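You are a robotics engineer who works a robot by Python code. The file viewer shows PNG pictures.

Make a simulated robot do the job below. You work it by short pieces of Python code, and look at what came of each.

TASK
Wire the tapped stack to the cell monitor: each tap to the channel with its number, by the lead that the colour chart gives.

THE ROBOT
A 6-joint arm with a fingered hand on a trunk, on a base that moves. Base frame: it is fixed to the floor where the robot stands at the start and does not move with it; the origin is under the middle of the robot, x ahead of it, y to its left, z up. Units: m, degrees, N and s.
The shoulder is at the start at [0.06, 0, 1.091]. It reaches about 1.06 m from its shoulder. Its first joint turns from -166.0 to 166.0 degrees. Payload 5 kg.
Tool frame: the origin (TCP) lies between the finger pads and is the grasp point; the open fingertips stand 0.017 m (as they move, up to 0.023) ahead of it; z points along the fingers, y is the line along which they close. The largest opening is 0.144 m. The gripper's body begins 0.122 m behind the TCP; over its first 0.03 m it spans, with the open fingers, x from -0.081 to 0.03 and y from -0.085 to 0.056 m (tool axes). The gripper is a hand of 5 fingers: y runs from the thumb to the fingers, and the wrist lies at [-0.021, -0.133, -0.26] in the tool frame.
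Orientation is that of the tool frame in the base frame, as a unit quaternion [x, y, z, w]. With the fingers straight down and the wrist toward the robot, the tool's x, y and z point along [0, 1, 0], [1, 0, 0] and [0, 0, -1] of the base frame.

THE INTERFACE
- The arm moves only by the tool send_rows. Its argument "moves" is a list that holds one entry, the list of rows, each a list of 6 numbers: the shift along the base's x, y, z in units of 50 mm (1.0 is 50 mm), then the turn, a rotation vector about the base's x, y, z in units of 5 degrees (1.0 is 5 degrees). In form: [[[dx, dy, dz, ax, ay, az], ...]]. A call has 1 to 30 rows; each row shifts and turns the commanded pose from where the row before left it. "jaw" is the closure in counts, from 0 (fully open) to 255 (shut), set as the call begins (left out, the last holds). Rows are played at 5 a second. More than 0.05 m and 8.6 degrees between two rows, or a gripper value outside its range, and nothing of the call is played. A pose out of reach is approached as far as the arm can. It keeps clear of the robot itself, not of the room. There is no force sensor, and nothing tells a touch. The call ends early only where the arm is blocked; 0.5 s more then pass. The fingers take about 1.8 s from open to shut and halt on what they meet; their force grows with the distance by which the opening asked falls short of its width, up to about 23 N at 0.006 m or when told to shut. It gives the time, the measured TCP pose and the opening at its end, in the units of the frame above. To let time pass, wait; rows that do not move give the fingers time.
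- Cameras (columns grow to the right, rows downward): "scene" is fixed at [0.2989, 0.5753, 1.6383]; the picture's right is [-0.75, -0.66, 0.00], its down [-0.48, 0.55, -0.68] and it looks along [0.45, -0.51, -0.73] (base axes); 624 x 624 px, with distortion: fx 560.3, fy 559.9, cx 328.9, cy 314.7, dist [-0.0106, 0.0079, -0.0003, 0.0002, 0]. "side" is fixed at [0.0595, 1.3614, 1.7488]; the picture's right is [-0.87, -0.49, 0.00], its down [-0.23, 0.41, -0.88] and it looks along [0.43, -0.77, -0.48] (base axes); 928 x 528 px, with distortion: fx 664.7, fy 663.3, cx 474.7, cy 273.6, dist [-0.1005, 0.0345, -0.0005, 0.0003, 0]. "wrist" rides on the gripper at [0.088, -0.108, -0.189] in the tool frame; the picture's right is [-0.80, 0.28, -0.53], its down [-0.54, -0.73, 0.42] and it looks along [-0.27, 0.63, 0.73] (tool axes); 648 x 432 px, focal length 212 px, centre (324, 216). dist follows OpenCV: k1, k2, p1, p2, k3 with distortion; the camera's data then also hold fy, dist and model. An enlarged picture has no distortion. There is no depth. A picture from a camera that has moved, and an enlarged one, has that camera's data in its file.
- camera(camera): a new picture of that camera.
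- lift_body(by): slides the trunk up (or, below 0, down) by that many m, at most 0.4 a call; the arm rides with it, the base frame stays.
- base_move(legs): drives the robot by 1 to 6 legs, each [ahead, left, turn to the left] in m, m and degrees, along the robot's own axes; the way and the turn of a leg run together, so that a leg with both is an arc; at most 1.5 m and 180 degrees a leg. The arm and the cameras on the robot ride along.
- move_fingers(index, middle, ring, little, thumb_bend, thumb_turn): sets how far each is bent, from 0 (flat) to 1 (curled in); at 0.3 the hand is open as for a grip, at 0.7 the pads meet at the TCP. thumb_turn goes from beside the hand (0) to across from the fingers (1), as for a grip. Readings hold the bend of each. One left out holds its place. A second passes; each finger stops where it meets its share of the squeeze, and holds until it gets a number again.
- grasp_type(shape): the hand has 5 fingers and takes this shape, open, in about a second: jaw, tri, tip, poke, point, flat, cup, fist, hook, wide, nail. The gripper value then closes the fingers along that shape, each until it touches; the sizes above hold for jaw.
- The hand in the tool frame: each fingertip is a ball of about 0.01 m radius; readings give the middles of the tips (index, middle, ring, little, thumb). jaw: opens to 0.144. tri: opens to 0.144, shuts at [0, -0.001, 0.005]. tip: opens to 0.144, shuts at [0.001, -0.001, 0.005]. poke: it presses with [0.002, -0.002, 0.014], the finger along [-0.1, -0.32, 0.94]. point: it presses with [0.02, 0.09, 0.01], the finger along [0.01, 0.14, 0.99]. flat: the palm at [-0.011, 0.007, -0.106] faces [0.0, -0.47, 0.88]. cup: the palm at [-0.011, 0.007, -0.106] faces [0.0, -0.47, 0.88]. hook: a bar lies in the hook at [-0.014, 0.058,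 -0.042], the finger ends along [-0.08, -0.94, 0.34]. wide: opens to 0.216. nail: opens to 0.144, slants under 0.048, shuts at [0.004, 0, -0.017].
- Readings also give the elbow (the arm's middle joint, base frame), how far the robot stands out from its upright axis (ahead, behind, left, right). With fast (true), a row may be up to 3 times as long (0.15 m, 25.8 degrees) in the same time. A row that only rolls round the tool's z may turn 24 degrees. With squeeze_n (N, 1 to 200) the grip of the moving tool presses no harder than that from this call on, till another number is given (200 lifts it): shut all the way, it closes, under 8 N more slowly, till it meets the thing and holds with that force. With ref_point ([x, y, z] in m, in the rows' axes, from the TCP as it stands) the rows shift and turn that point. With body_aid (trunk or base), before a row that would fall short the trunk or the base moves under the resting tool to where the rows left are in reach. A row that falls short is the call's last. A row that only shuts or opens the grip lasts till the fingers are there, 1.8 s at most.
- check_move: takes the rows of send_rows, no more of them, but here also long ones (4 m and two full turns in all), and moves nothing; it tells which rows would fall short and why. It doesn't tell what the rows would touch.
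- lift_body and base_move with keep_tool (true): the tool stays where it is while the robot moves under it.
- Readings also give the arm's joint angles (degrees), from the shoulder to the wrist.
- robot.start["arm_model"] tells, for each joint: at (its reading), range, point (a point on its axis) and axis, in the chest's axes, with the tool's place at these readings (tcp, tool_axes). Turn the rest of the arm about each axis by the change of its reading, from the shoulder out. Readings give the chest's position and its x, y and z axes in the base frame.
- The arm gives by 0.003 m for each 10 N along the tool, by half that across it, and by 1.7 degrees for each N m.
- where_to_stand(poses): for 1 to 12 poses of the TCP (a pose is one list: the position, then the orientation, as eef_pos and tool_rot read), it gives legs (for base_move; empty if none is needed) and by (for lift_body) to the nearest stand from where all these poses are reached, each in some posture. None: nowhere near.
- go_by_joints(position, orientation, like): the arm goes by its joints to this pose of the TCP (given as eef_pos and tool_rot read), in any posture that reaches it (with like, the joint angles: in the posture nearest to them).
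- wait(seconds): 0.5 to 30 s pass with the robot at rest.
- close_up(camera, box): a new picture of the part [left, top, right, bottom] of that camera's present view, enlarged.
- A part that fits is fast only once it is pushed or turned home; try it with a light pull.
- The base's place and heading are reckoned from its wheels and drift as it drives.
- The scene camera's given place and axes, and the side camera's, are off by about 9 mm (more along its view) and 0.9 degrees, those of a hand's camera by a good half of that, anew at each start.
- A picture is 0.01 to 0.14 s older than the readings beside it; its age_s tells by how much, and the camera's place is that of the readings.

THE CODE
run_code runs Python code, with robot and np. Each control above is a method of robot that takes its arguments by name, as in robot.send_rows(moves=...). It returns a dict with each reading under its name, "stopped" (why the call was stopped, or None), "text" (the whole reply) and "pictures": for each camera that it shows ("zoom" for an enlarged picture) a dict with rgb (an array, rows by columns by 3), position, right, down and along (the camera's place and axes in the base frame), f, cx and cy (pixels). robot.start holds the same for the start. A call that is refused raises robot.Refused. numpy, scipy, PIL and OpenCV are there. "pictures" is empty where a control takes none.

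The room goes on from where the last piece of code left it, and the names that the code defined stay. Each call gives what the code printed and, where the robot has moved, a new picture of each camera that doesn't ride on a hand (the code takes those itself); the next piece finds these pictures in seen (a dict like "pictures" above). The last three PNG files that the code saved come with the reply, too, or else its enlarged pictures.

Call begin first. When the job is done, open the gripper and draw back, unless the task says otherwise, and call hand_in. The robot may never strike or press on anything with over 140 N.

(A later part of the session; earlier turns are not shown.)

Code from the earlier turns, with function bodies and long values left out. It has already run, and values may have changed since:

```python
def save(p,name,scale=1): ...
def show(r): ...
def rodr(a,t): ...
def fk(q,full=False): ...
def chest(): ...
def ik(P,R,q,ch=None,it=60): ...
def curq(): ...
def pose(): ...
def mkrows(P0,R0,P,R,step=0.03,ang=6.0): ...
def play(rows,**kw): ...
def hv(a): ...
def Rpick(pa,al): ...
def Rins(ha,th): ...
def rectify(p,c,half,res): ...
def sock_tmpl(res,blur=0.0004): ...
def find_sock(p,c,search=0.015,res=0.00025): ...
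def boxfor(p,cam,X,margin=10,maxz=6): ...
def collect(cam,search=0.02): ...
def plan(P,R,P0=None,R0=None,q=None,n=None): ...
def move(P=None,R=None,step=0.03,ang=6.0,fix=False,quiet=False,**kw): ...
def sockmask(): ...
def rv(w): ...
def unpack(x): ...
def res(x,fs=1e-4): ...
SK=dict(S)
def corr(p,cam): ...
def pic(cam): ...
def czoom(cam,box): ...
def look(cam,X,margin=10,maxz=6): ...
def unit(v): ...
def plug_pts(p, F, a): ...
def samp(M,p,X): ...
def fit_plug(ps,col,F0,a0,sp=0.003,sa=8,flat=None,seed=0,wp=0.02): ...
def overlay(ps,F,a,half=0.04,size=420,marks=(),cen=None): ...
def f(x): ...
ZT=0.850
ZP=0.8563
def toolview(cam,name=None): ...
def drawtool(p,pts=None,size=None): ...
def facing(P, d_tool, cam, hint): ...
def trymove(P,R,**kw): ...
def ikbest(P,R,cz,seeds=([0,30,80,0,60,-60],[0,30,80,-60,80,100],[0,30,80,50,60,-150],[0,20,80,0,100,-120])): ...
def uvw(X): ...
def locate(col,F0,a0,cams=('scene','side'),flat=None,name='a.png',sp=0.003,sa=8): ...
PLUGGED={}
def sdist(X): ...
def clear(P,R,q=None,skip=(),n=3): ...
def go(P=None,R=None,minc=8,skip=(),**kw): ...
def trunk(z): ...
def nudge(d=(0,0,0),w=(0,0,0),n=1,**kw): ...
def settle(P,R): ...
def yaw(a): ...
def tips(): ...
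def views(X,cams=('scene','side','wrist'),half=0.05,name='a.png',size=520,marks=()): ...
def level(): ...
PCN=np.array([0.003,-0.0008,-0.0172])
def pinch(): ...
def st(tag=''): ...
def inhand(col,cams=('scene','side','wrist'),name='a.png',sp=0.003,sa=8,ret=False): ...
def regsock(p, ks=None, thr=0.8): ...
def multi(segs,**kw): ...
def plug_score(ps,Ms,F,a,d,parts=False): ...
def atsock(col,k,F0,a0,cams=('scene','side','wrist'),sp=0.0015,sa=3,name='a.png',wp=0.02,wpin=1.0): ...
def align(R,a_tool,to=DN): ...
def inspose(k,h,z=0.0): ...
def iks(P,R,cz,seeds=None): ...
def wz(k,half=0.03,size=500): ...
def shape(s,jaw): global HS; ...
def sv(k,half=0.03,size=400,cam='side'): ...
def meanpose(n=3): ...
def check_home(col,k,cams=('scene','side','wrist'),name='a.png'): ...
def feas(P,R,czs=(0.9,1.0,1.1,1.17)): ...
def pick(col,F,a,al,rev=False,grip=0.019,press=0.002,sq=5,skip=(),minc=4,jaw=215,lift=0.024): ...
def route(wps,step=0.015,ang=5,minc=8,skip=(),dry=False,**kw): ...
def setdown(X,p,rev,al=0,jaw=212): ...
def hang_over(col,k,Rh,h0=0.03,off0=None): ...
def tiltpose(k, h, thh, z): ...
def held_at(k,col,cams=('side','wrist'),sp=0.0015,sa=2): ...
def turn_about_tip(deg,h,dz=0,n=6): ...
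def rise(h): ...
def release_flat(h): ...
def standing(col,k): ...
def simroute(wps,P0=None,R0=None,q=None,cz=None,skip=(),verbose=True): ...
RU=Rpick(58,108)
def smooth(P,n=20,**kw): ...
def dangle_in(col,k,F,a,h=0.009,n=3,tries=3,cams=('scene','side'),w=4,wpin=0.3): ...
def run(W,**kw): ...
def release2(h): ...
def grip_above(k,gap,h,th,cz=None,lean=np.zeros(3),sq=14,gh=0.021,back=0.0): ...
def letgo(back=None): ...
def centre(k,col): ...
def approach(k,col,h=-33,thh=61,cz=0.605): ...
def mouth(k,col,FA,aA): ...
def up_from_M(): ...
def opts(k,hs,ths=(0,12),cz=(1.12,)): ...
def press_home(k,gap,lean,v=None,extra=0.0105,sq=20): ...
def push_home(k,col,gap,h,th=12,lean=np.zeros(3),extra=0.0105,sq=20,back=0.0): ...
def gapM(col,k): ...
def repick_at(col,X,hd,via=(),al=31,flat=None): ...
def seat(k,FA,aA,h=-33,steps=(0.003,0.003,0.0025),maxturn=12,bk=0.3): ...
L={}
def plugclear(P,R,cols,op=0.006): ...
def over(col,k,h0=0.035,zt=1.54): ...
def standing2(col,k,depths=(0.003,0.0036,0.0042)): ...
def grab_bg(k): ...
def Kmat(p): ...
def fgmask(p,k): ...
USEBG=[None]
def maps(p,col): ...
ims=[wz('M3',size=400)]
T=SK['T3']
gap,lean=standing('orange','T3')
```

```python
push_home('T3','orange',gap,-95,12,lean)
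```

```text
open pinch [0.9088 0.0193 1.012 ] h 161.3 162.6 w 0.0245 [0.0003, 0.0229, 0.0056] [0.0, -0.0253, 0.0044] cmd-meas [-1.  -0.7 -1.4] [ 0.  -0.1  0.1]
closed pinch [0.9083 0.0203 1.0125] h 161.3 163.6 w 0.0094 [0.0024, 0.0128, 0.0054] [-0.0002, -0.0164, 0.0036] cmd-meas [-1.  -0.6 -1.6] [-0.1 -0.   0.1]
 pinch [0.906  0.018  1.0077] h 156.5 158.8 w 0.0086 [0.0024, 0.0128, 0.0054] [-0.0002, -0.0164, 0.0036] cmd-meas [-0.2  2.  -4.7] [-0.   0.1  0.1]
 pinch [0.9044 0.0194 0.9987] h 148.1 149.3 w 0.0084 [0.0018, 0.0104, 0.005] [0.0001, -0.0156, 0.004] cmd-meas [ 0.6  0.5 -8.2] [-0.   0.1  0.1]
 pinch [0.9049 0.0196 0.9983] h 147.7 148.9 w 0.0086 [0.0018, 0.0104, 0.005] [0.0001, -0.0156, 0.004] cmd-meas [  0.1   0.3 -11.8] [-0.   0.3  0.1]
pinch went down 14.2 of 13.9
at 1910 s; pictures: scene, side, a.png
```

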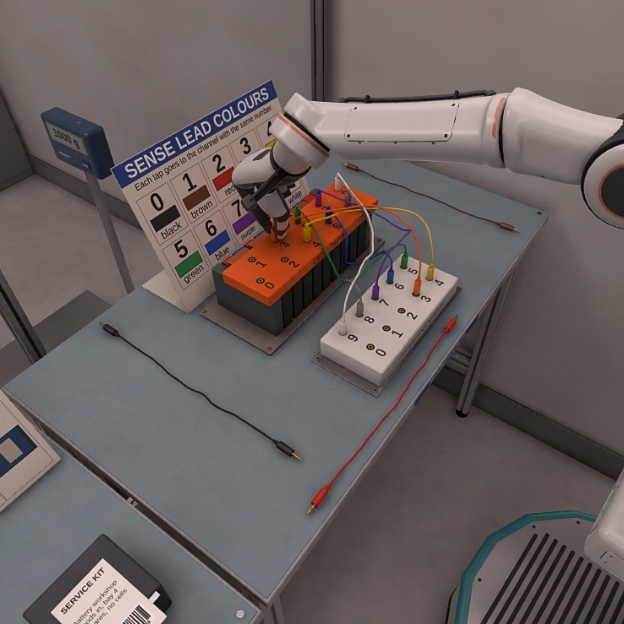

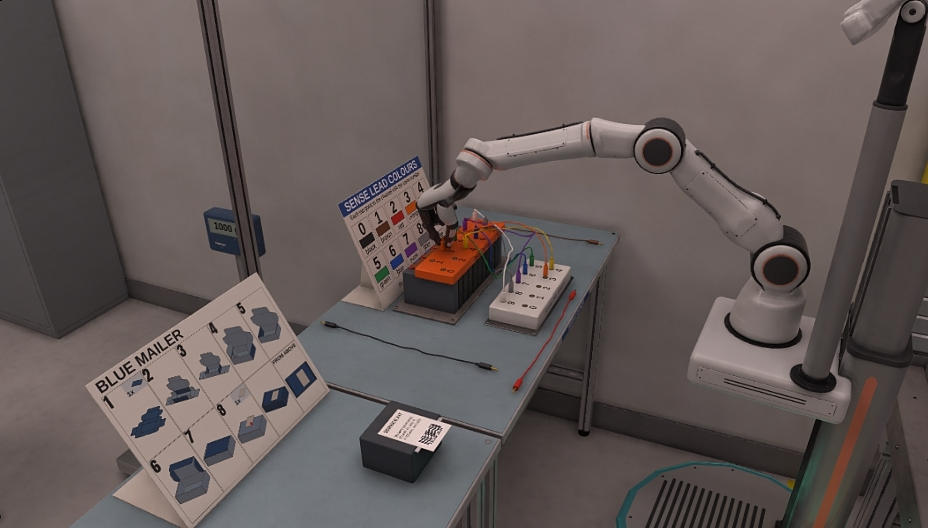

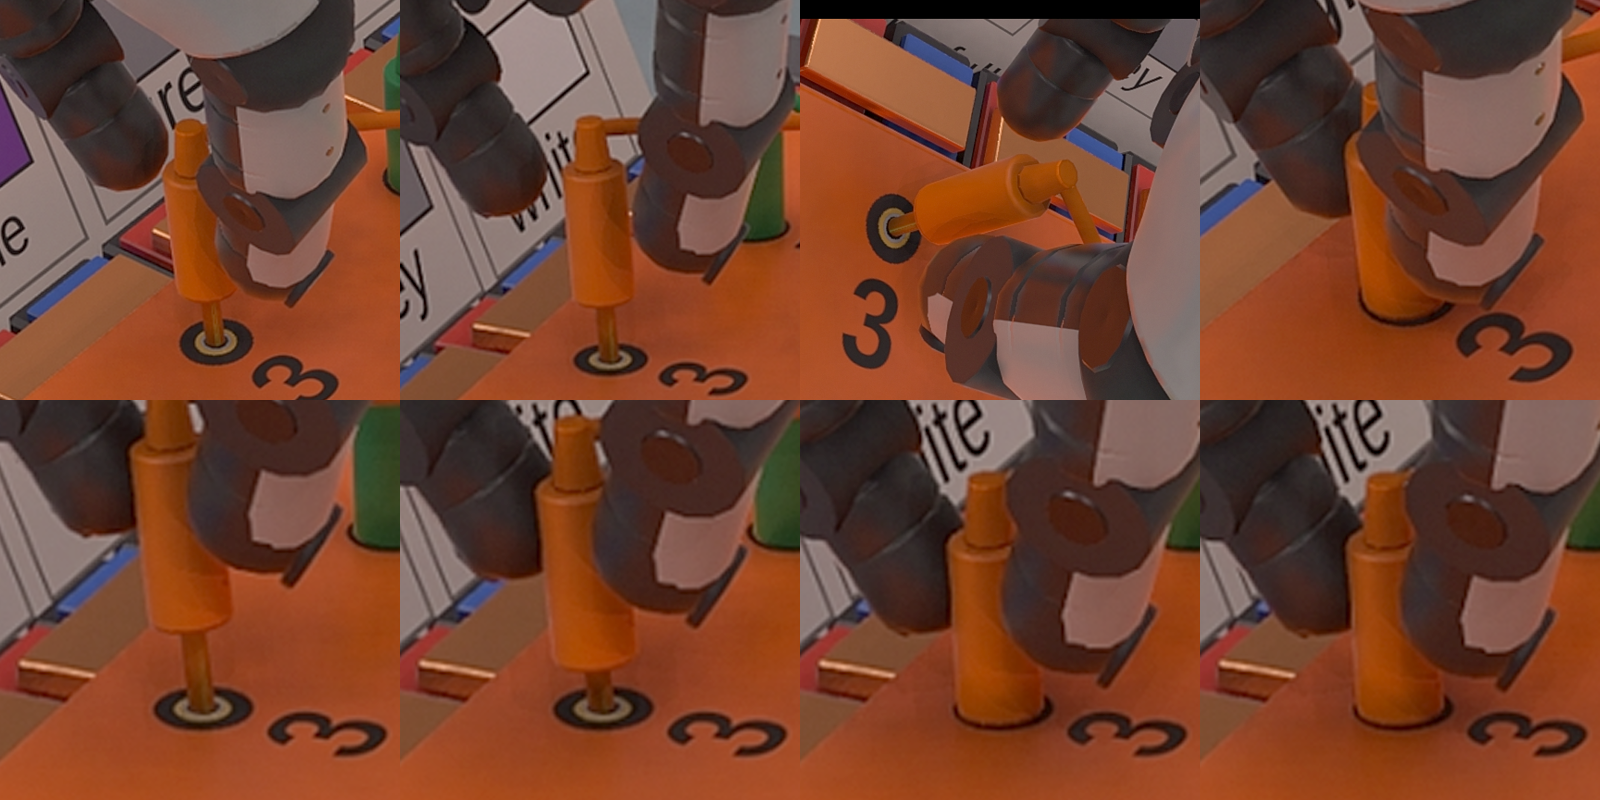

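```python
letgo();run([([0.85,0.04,1.18],Rins(-60,12))]);check_home('orange','T3');USEBG[0]=None
print(PLUGGED)
M=SK['M3'];run([((0.72,-0.05,1.19),Rpick(50,10)),1.0,((M[0]-0.02,M[1]+0.025,1.16),Rpick(0,12))])
gap,lean=gapM('orange','M3');opts('M3',(-215,-205,-180,-155),(-12,),(1.0,))
```

```text
T3 tip-socket [ -0.85   0.21 -17.23] tilt [-1.5 -0.4] [(0.03, 0.51), (0.02, 0.43), (0.07, 0.48)] [[('T1', 0.97), ('T2', 0.98)]]
T3 GAP 0.3 mm
{'M5': 'green', 'T5': 'green', 'M6': 'blue', 'T6': 'blue', 'T4': 'yellow', 'M4': 'yellow', 'T7': 'purple', 'M7': 'purple', 'T8': 'grey', 'M8': 'grey', 'T9': 'white', 'M9': 'white'}
M3 tip-socket [ -0.32   1.07 -10.43] tilt [-0.   1.2] [(0.1, 0.97), (0.11, 0.9), (0.05, 0.74)] [[('M2', 0.93)]]
gap 0.007067371895967289
-215 -12 [(24, 'iDIP', 'M4'), (25, 'itip', 'M4'), (33, 'ttip', 'M6')] (1.0, [-8, 27, 87, -67, 106, 112])
-205 -12 [(19, 'iDIP', 'M4'), (22, 'itip', 'M4'), (28, 'iPIP', 'M4')] (1.0, [-9, 23, 93, -66, 97, 110])
-180 -12 [(11, 'iDIP', 'M4'), (18, 'iPIP', 'M4'), (19, 'itip', 'M4')] (1.0, [-8, 13, 106, -65, 75, 103])
-155 -12 [(13, 'mPIP', 'M4'), (13, 'iDIP', 'M4'), (18, 'iPIP', 'M4')] (1.0, [-3, 5, 116, -60, 51, 89])
at 1925 s; pictures: scene, side, a.png, b.png
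```

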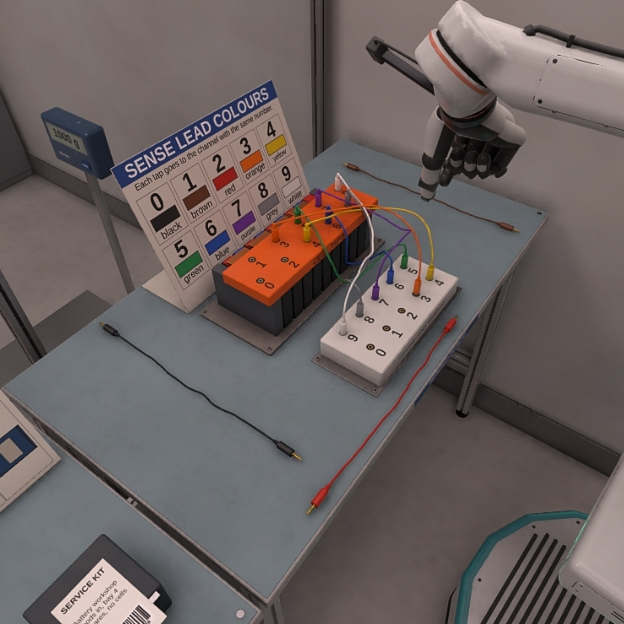

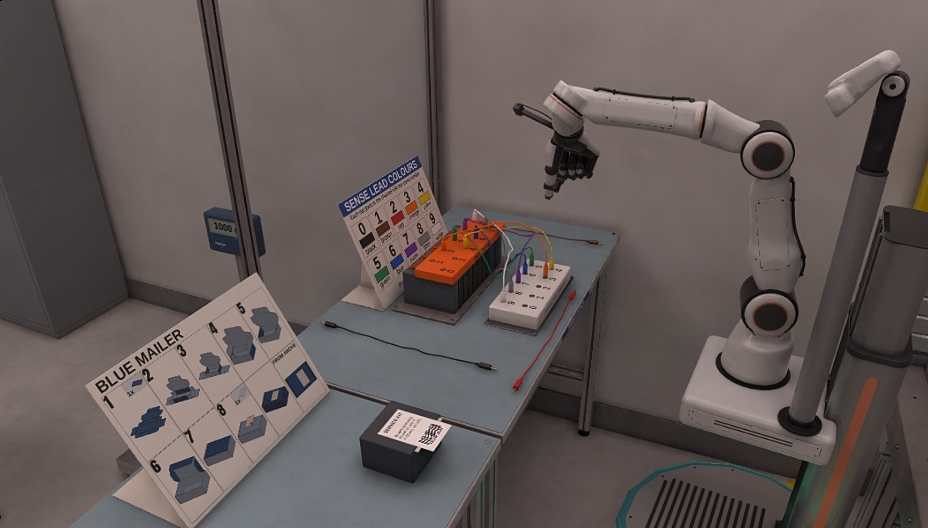

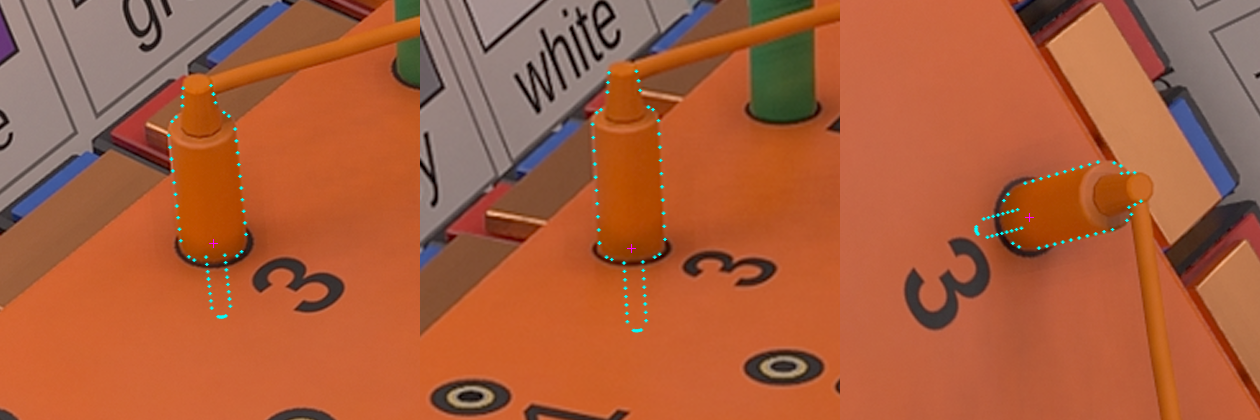

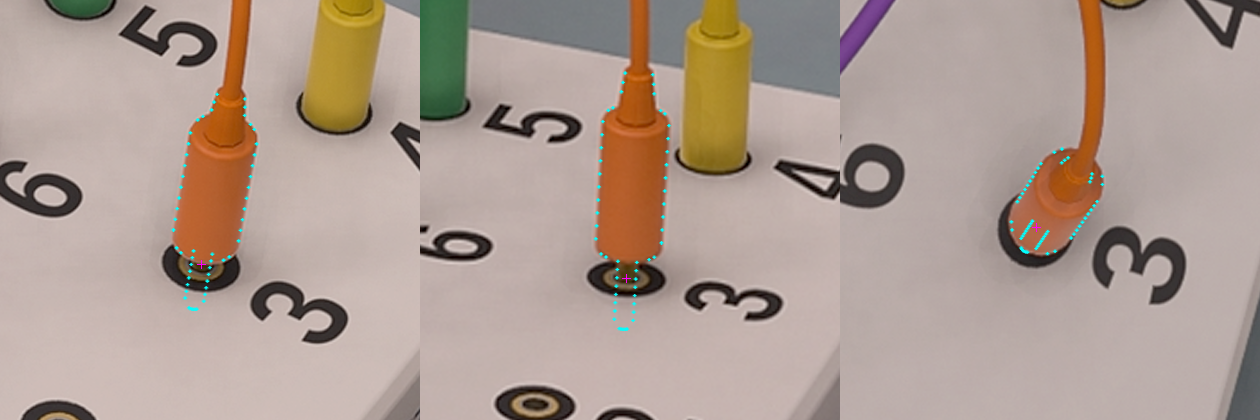

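```python
PLUGGED['T3']='orange'
push_home('M3','orange',gap,-212,-12,lean,back=0.035)
```

```text
open pinch [ 0.6636 -0.1089  0.9239] h 73.4 74.3 w 0.0265 [0.0, 0.0231, 0.0056] [-0.0001, -0.0235, 0.0045] cmd-meas [-0.2  0.8 -0.6] [ 0.2  0.1 -0. ]
closed pinch [ 0.6651 -0.1088  0.9234] h 73.1 73.8 w 0.0079 [0.002, 0.0127, 0.0059] [-0.0001, -0.0147, 0.0047] cmd-meas [-0.4  0.9 -0.2] [ 0.2  0.1 -0. ]
 pinch [ 0.6654 -0.1077  0.9224] h 72.1 72.8 w 0.008 [0.002, 0.0127, 0.0059] [-0.0001, -0.0147, 0.0047] cmd-meas [-0.5 -0.3 -0.3] [ 0.2  0.1 -0. ]
 pinch [ 0.6669 -0.1087  0.9161] h 65.8 66.4 w 0.0088 [0.0027, 0.0115, 0.0052] [0.0011, -0.0145, 0.0043] cmd-meas [-1.   0.7 -5.7] [ 0.1  0.6 -0.2]
 pinch [ 0.6671 -0.1088  0.9156] h 65.2 65.9 w 0.0093 [0.0027, 0.0115, 0.0052] [0.0011, -0.0145, 0.0043] cmd-meas [-1.2  0.8 -9.2] [ 0.   0.8 -0.2]
pinch went down 7.8 of 7.1
at 1937 s; pictures: scene, side, a.png
```

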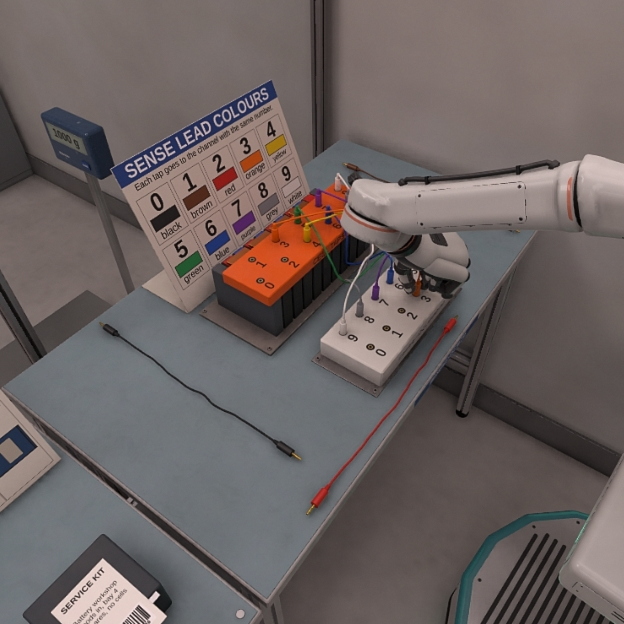

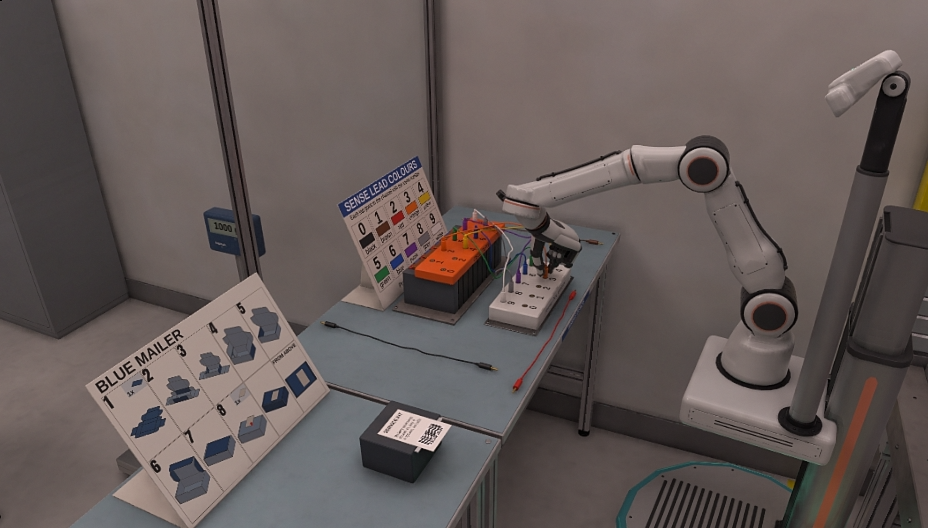

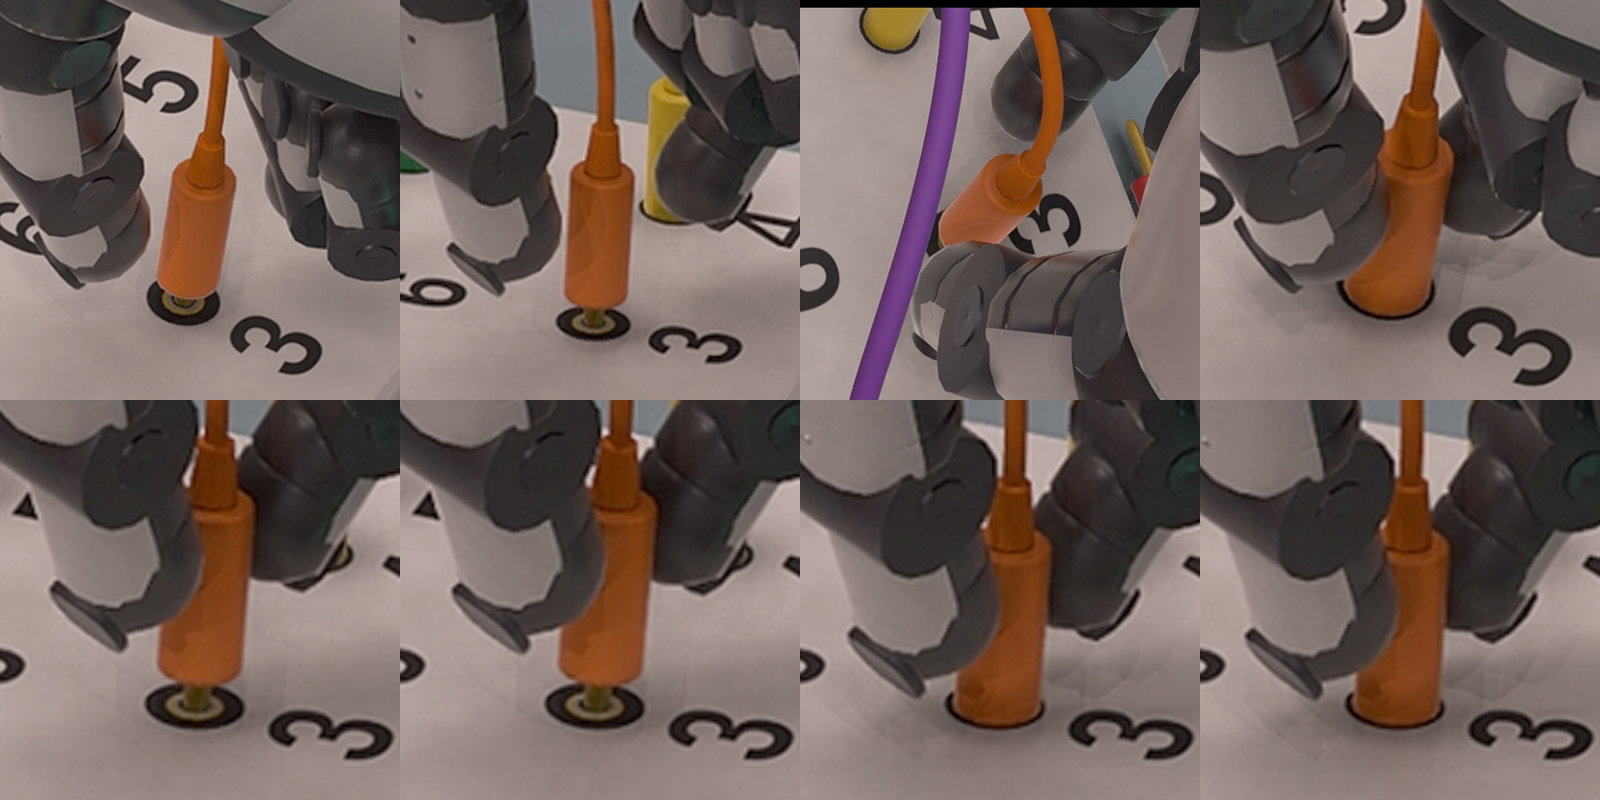

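```python
letgo(0.035*hv(-212));run([((M[0]-0.03,M[1]+0.03,1.17),Rpick(0,12))]);check_home('orange','M3');PLUGGED['M3']='orange'
print(L)
```

```text
M3 tip-socket [ -0.18   0.73 -17.21] tilt [0.2 1.2] [(0.01, 0.95), (0.01, 0.87), (0.05, 0.71)] [[('M2', 0.98)]]
M3 GAP 0.3 mm
{'white': (array([0.6051, 0.1761, 0.8567]), array([-0.9916, -0.1287, -0.0109])), 'orange': (array([0.6008, 0.2252, 0.8574]), array([-1.    , -0.001 , -0.0014])), 'black': (array([0.6264, 0.2784, 0.8575]), array([-0.9967, -0.0815, -0.0009]))}
at 1946 s; pictures: scene, side, a.png
```

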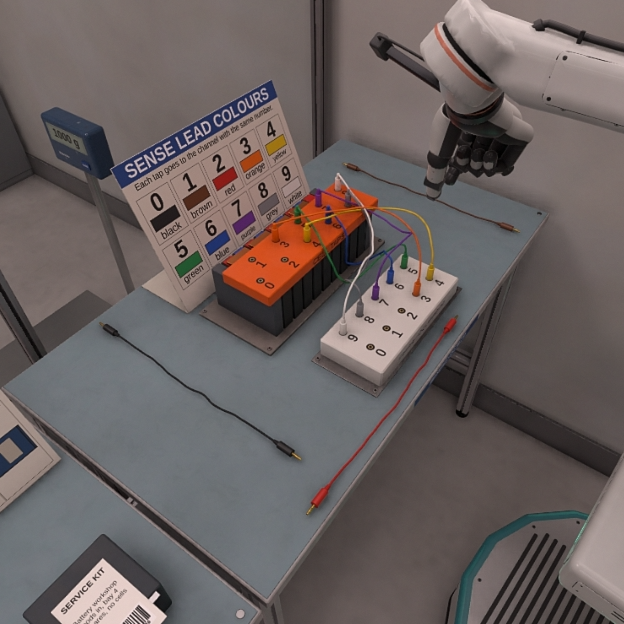

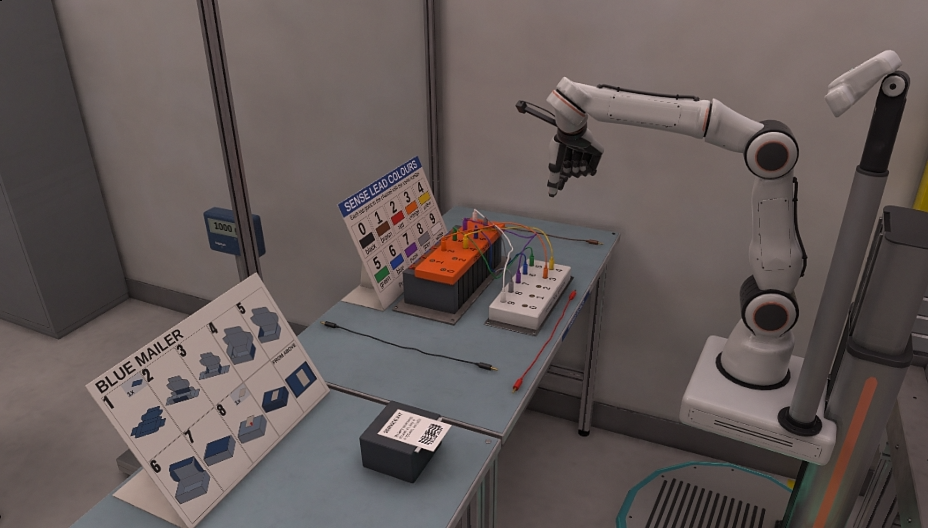

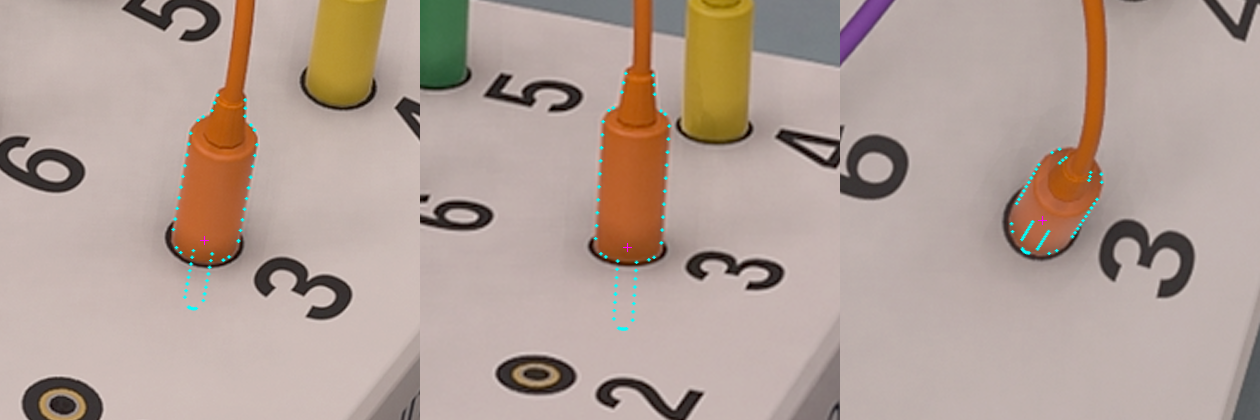

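```python
run([((0.60,0.10,1.17),Rpick(60,15))]);shape('nail',215)
run([((0.56,0.27,1.05),Rpick(97,31))])
F,a=locate('red',np.array([0.545,0.317,ZP]),hv(99),cams=('scene','side','wrist'),flat=ZP,name='b.png');L['red']=(F,a)
F2,a2=locate('red',np.array([0.589,-0.131,ZP]),hv(-81),cams=('scene','side'),flat=ZP,name='a.png')
R=Rpick(yaw(a),31);G=F-0.021*a;G[2]=ZT+0.012;P=G-R@PCN;print(clear(P,R,skip=('table',)),iks(P,R,1.0));st()
```

```text
red F [0.545  0.3189 0.8567] yaw 95.5 elev -0.2 [(1.05, 0.97), (0.84, 0.86), (0.27, 0.26)]
red F [ 0.5885 -0.132   0.8562] yaw -84.8 elev 0.1 [(0.81, 0.9), (0.41, 0.77)]
[(90, 'lMCP', 'monitor'), (92, 'ulnar', 'monitor'), (123, 'lPIP', 'monitor')] [array([-29.0527,   7.2335, 132.5877, 126.3327,  11.2404, -94.4948]), array([-29.042 ,   7.2351, 132.5772, -48.0445, -11.2526,  91.154 ])]
 pinch [0.5602 0.263  1.066 ] h 215.2 216.8 w 0.0221 [0.0041, 0.021, -0.0147] [0.0029, -0.0229, -0.0173] cmd-meas [-0.5  1.8 -0.5] [0.3 0.1 0.2]
at 1957 s; pictures: scene, side, b.png, a.png
```

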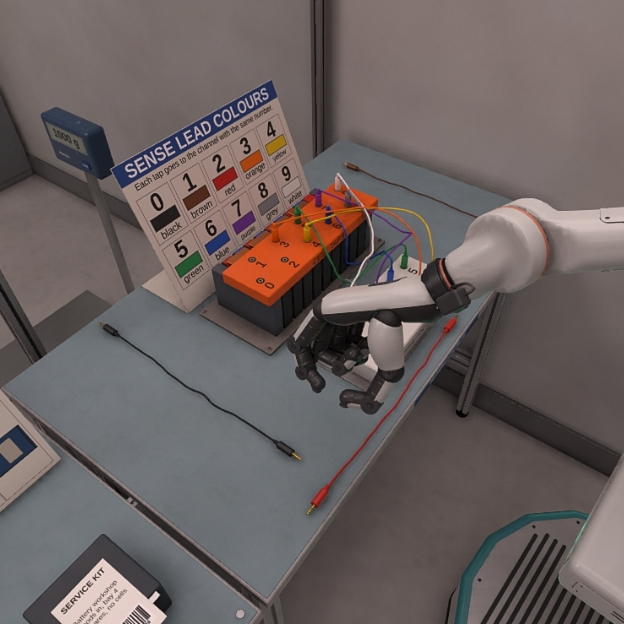

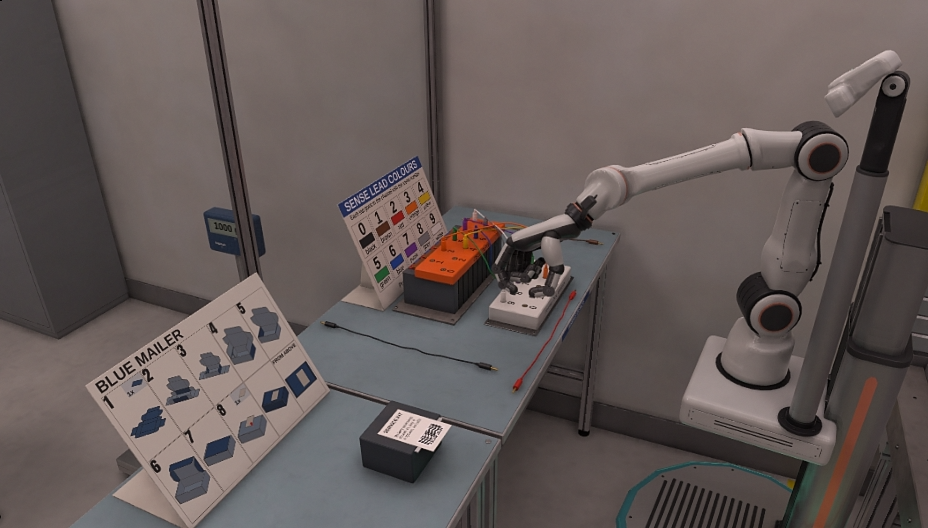

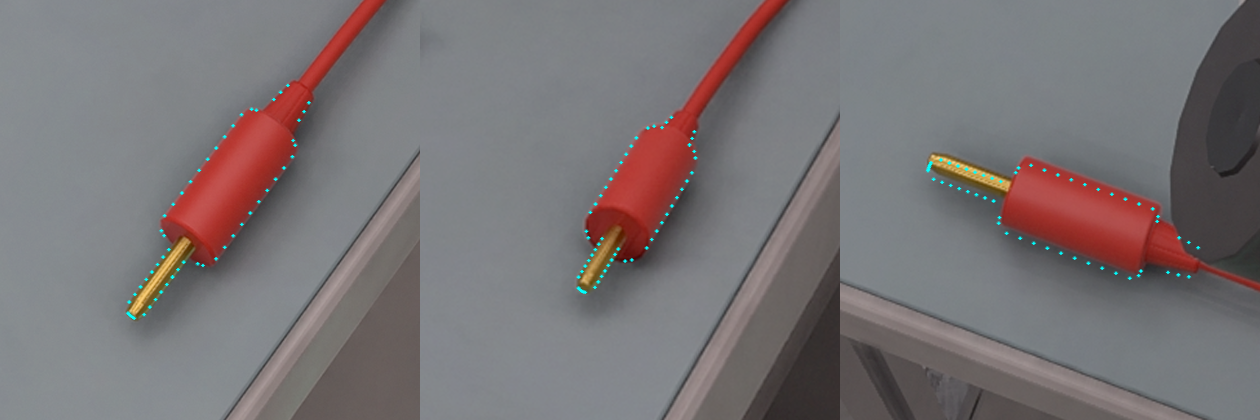

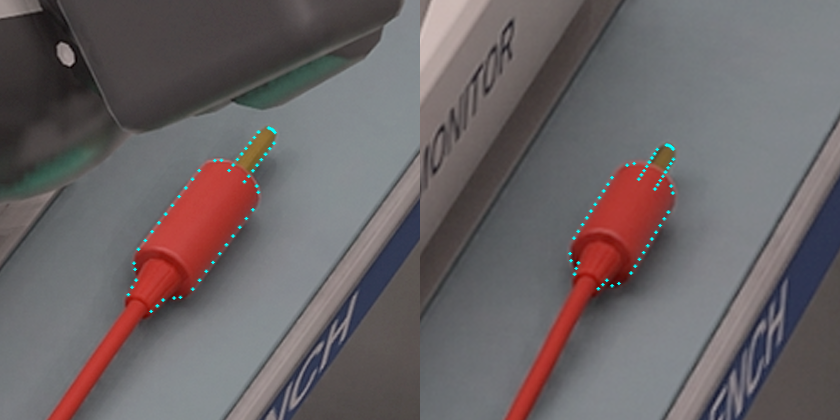

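```python
print(curq().round())
for cz in (0.9,0.8,0.72):
    print('cz',cz)
    Wr=[([0.565,0.27,0.97],Rpick(92,38)),([0.59,0.19,1.09],Rpick(82,60)),([0.61,0.09,1.2],Rpick(70,90)),([0.62,-0.01,1.27],RU),([0.62,-0.08,1.33],RU),([0.63,-0.08,1.42],RU)]
    print(simroute([cz,(P+[0,0,0.05],R),(P,R)]+Wr,skip=('table',)))
```

```text
[-23. -10. 119.  19.  33.  -1.]
cz 0.9
trunk 0.9 [-23. -12. 106.   7.  49.   5.] True
[0.547 0.304 0.896] [-29.  -7. 124.  19.  22.   9.] True step 4 minJ5 22 (109, 'lMCP', 'monitor')
[0.547 0.304 0.846] [-29.  -4. 128.  35.  14.  -4.] True step 10 minJ5 14 (90, 'lMCP', 'monitor')
[0.565 0.27  0.97 ] [-21. -12. 121.  28.  31.  -0.] True step 3 minJ5 17 (88, 'lMCP', 'monitor')
[0.59 0.19 1.09] [ -3. -20. 122.  55.  43. -18.] True step 5 minJ5 32 (119, 'lPIP', 'monitor')
[0.61 0.09 1.2 ] [ 12. -24. 128.  89.  55. -34.] True step 5 minJ5 45 (164, 'lPIP', 'M9')
[ 0.62 -0.01  1.27] [ 20. -24. 130. 111.  57. -40.] False step 4 minJ5 55 (208, 'lMCP', 'M3')
[ 0.62 -0.08  1.33] [ 31. -20. 118.  96.  64. -27.] True step 4 minJ5 58 (244, 'lMCP', 'M3')
[ 0.63 -0.08  1.42] [ 31. -18. 104.  89.  58. -11.] True step 4 minJ5 58 (310, 'lMCP', 'M4')
False
cz 0.8
trunk 0.8 [-23. -10.  90.  -2.  65.   5.] True
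[0.547 0.304 0.896] [-29. -11. 113.   4.  38.  16.] True step 4 minJ5 38 (109, 'lMCP', 'monitor')
[0.547 0.304 0.846] [-29. -10. 119.  10.  30.  14.] True step 4 minJ5 30 (90, 'lMCP', 'monitor')
[0.565 0.27  0.97 ] [-21. -14. 108.  13.  45.   9.] True step 3 minJ5 32 (88, 'lMCP', 'monitor')
[0.59 0.19 1.09] [ -3. -20. 107.  39.  52.  -3.] True step 4 minJ5 46 (119, 'lPIP', 'monitor')
[0.61 0.09 1.2 ] [ 13. -24. 114.  76.  53. -14.] True step 5 minJ5 52 (164, 'lPIP', 'M9')
[ 0.62 -0.01  1.27] [ 20. -25. 116. 100.  48. -20.] False step 4 minJ5 48 (208, 'lMCP', 'M3')
[ 0.62 -0.08  1.33] [ 31. -19. 103.  88.  59.  -9.] True step 4 minJ5 51 (244, 'lMCP', 'M3')
[ 0.63 -0.08  1.42] [ 31. -13.  85.  78.  56.   8.] True step 5 minJ5 56 (310, 'lMCP', 'M4')
False
cz 0.72
trunk 0.72 [-23.  -5.  74.  -8.  79.   4.] True
[0.547 0.304 0.896] [-29. -12. 102.  -2.  51.  16.] True step 5 minJ5 51 (109, 'lMCP', 'monitor')
[0.547 0.304 0.846] [-29. -12. 110.   2.  42.  17.] True step 4 minJ5 42 (90, 'lMCP', 'monitor')
[0.565 0.27  0.97 ] [-21. -13.  96.   5.  58.  11.] True step 3 minJ5 45 (88, 'lMCP', 'monitor')
[0.59 0.19 1.09] [ -3. -17.  94.  29.  61.   6.] True step 4 minJ5 58 (119, 'lPIP', 'monitor')
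[0.61 0.09 1.2 ] [ 13. -22. 101.  65.  54.   1.] True step 5 minJ5 54 (164, 'lPIP', 'M9')
[ 0.62 -0.01  1.27] [ 20. -23. 103.  89.  45.  -3.] True step 4 minJ5 45 (208, 'lMCP', 'M3')
[ 0.62 -0.08  1.33] [ 32. -15.  88.  79.  57.   6.] True step 4 minJ5 48 (244, 'lMCP', 'M3')
[ 0.63 -0.08  1.42] [31. -6. 65. 67. 56. 25.] True step 7 minJ5 56 (310, 'lMCP', 'M4')
True
at 1957 s; pictures: none, as the robot has not moved
```

```python
Wr=[([0.565,0.27,0.97],Rpick(92,38)),([0.585,0.19,1.09],Rpick(82,60)),([0.61,0.08,1.2],Rpick(74,90)),([0.615,-0.03,1.27],Rpick(68,106)),([0.605,-0.11,1.31],Rpick(64,108))]
print(simroute([0.74,(P+[0,0,0.05],R),(P,R)]+Wr+[([0.605,-0.11,1.42],Rpick(64,108))],skip=('table',)))
run([0.74,(P+[0,0,0.09],R)])
F,a=locate('red',F,a,cams=('scene','side','wrist'),flat=ZP,name='b.png')
pick('red',F,a,31,grip=0.021,press=0.0025)
```

```text
trunk 0.74 [-23.  -6.  78.  -6.  75.   5.] True
[0.547 0.304 0.896] [-29. -12. 105.  -1.  47.  17.] True step 5 minJ5 47 (109, 'lMCP', 'monitor')
[0.547 0.304 0.846] [-29. -12. 112.   4.  39.  16.] True step 4 minJ5 39 (90, 'lMCP', 'monitor')
[0.565 0.27  0.97 ] [-21. -13.  99.   7.  55.  11.] True step 3 minJ5 42 (88, 'lMCP', 'monitor')
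[0.585 0.19  1.09 ] [ -3. -19.  98.  31.  58.   4.] True step 4 minJ5 55 (119, 'lPIP', 'monitor')
[0.61 0.08 1.2 ] [ 16. -19. 102.  68.  62.  -8.] True step 6 minJ5 59 (166, 'lPIP', 'M9')
[ 0.615 -0.03   1.27 ] [ 29. -16. 100.  82.  67.  -9.] True step 3 minJ5 63 (203, 'lMCP', 'M3')
[ 0.605 -0.11   1.31 ] [ 39. -13.  92.  80.  74.  -5.] True step 3 minJ5 69 (241, 'lMCP', 'M4')
[ 0.605 -0.11   1.42 ] [39. -5. 67. 72. 71. 15.] True step 6 minJ5 71 (295, 'lMCP', 'M4')
True
red F [0.5451 0.3188 0.8565] yaw 95.4 elev -0.3 [(1.0, 0.94), (0.81, 0.84), (1.12, 0.12)]
clear [(90, 'lMCP', 'monitor'), (91, 'ulnar', 'monitor')]
down pinch [0.549  0.298  0.8615] h 11.5 11.5 w 0.0227 [0.0037, 0.022, -0.0165] [0.0033, -0.0213, -0.0167] cmd-meas [-2.3 -0.6 -1.5] [-0.4 -0.  -0. ]
shut pinch [0.5451 0.2983 0.8624] h 11.6 13.3 w 0.0126 [0.0047, 0.0143, -0.0159] [0.0042, -0.0184, -0.0181] cmd-meas [-0.8 -0.5 -1.6] [-0.5 -0.1 -0. ]
up pinch [0.5438 0.299  0.883 ] h 32.5 33.5 w 0.0052 [0.0053, 0.012, -0.0154] [0.0028, -0.0171, -0.0181] cmd-meas [ 0.  -1.5  1.4] [-0.5 -0.1  0. ]
inhand F [18.8 -3.3 -2.2] theta 56.6 side -2.9 grip at -20.3 off [ 2.2 -0.2 -3.4] w 0.0052 [(1.03, 0.71), (0.74, 0.57), (0.91, 0.8)]
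at 1973 s; pictures: scene, side, b.png, a.png
```

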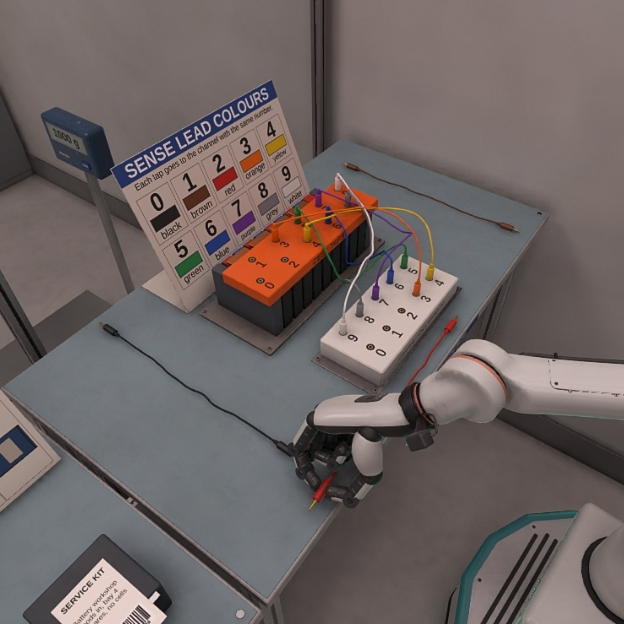

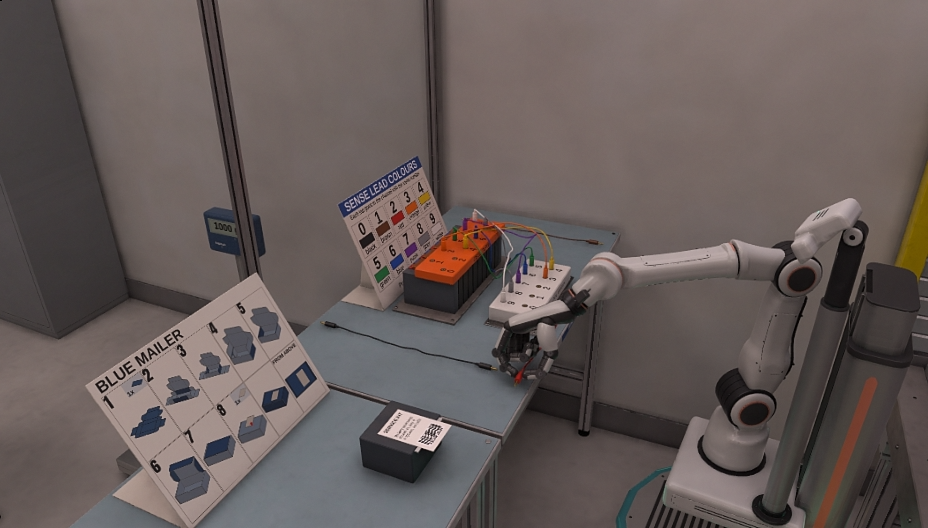

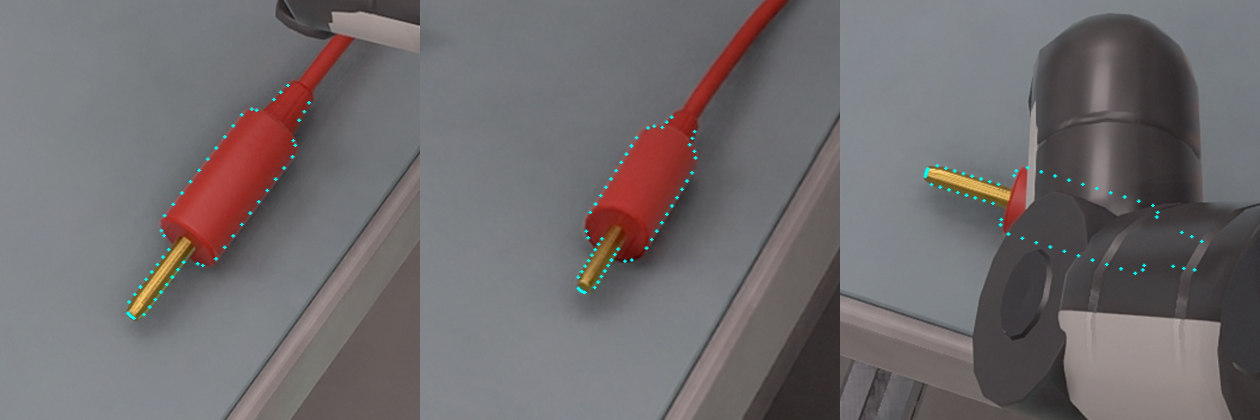

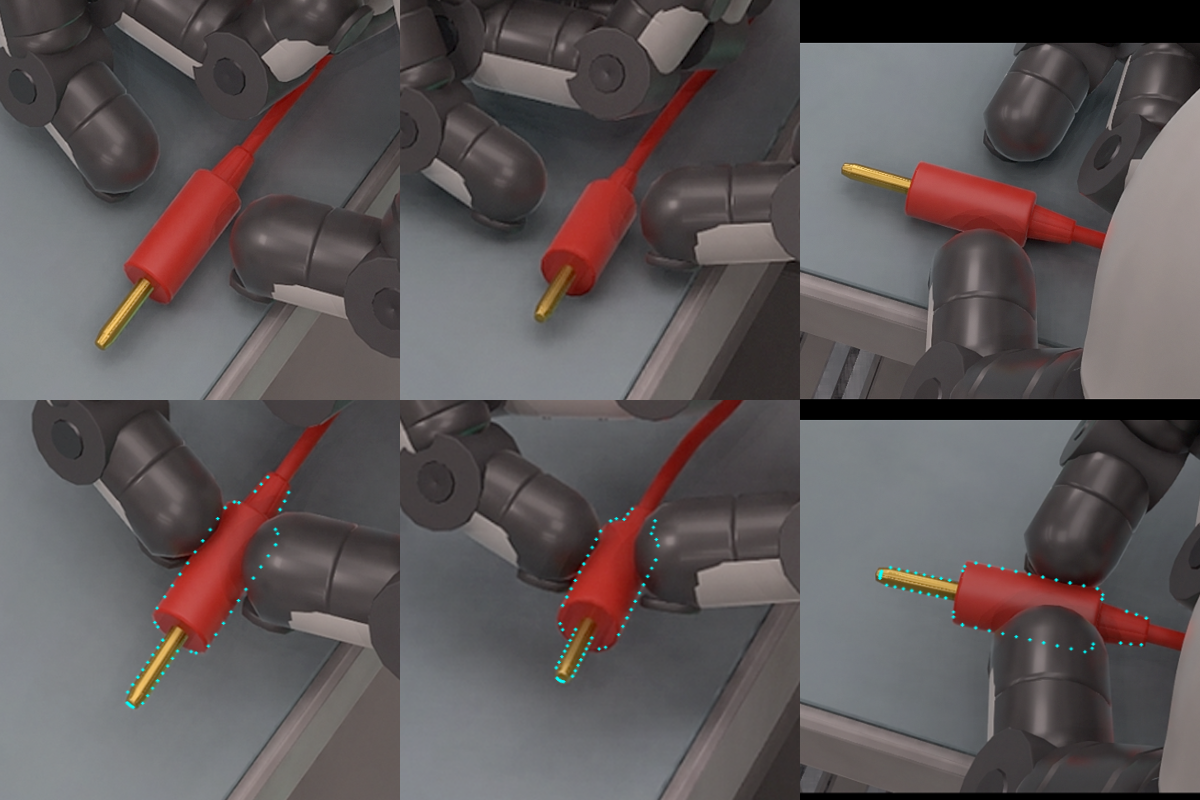

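```python
grab_bg('T2')
run(Wr[:4],step=0.012,ang=4);st()
run(Wr[4:],step=0.006);st()
```

```text
pinch [ 0.6071 -0.0437  1.2691] h 420.6 417.6 w 0.0052 [0.0053, 0.012, -0.0154] [0.0028, -0.0171, -0.0181] cmd-meas [-0.9 -1.3  0.1] [-0.4 -0.2 -0.1]
 pinch [ 0.5953 -0.1229  1.3084] h 460.0 456.7 w 0.0052 [0.0053, 0.012, -0.0154] [0.0028, -0.0171, -0.0181] cmd-meas [ 0.  -1.5  0.2] [-0.3  0.2 -0.4]
at 1988 s; pictures: scene, side, 2620_zoom.png, 2621_zoom.png
```

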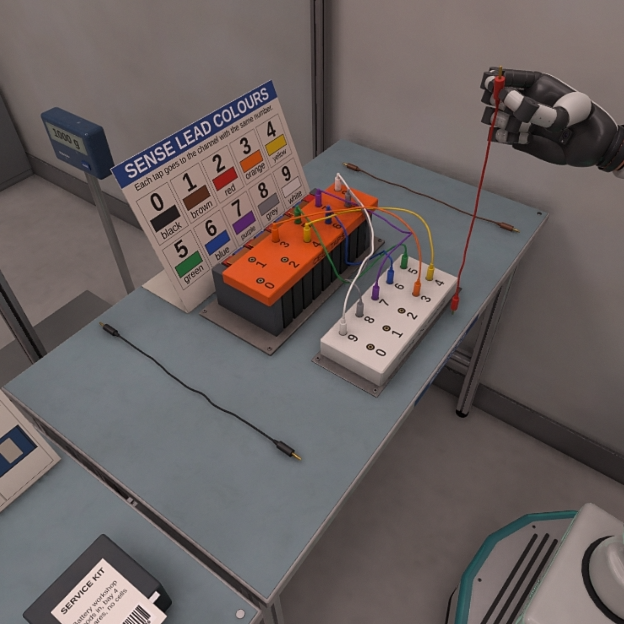

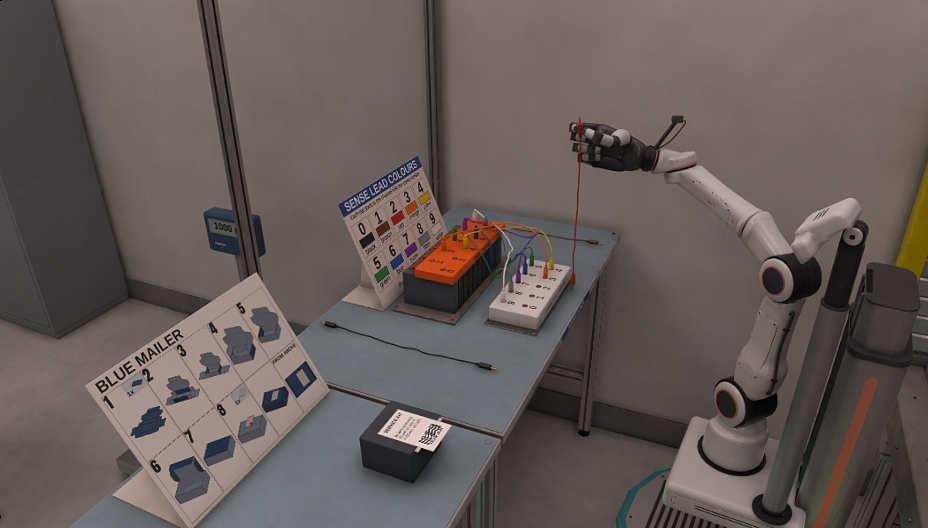

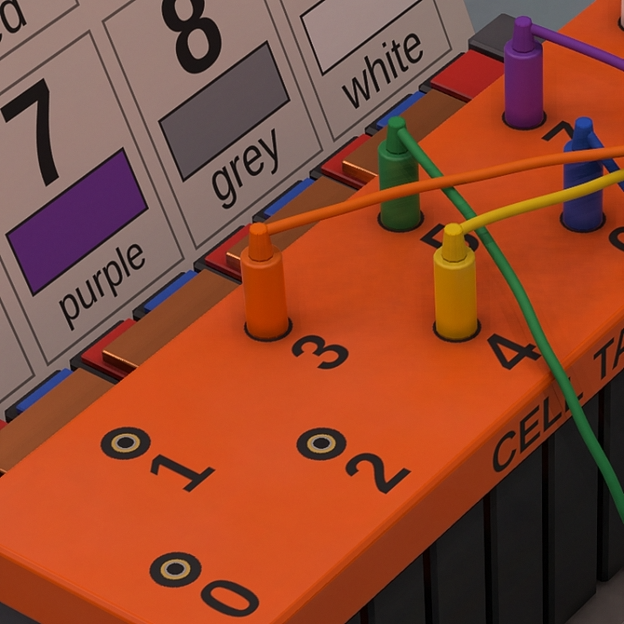

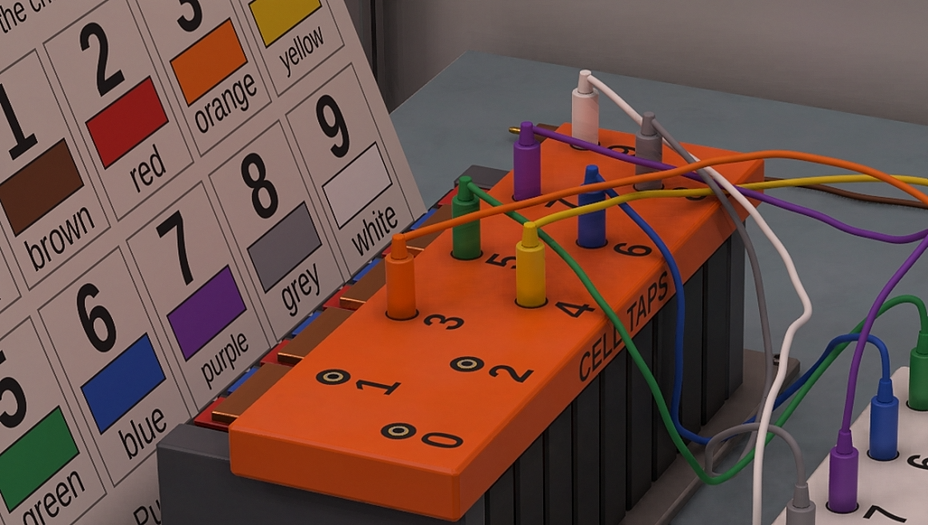

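```python
print(simroute([([0.605,-0.11,1.42],None),0.92,([0.61,-0.10,1.55],None),([0.72,0.0,1.55],RU),1.08,([0.84,0.06,1.55],RU)]))
smooth([0.605,-0.11,1.42],10);trunk(0.92);smooth([0.61,-0.10,1.55],10);run([([0.72,0.0,1.55],RU)],step=0.01,ang=2);trunk(1.08);run([([0.84,0.06,1.55],RU)],step=0.01,ang=2)
USEBG[0]='T2'
FB,aB=over('red','T2')
```

```text
[ 0.605 -0.11   1.42 ] [39. -5. 67. 72. 71. 15.] True step 6 minJ5 71 (295, 'lMCP', 'M4')
trunk 0.92 [ 39. -15. 104.  84.  76. -16.] True
[ 0.61 -0.1   1.55] [37. -9. 80. 76. 70.  6.] True step 5 minJ5 70 (333, 'wrist', 'wall')
[0.72 0.   1.55] [13. -4. 74. 76. 36. 16.] True step 5 minJ5 36 (358, 'wrist', 'wall')
trunk 1.08 [ 13. -10. 104. 109.  43. -27.] True
[0.84 0.06 1.55] [  3.   8.  84. 119.  32. -31.] True step 4 minJ5 32 (420, 'lPIP', 'chart')
True
[ 0.605 -0.11   1.42 ] [39. -5. 67. 72. 71. 15.] (309, 'lMCP', 'M4')
[ 0.61 -0.1   1.55] [ 37. -10.  80.  77.  69.   6.] (330, 'arm', 'wall')
[0.8603 0.058  1.54  ] [  4.  11.  81. 119.  32. -32.] (399, 'lMCP', 'chart')
[0.8603 0.058  1.4668] [  4.  12.  91. 129.  41. -48.] (334, 'ulnar', 'T4')
T2 tip-socket [-1.61 -4.7  36.89] tilt [ 0.1 -0.1] [(0.33, 0.79), (0.45, 0.82)] []
T2 tip-socket [-1.75 -4.58 36.93] tilt [ 0. -0.] [(0.32, 0.79), (0.46, 0.81)] []
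 pinch [0.85   0.0456 1.4665] h 617.3 615.7 w 0.0029 [0.0052, 0.0108, -0.0148] [0.0042, -0.0164, -0.0171] cmd-meas [-0.9 -0.2 -0.2] [-0.1 -0.   0. ]
at 2026 s; pictures: scene, side, a.png
```

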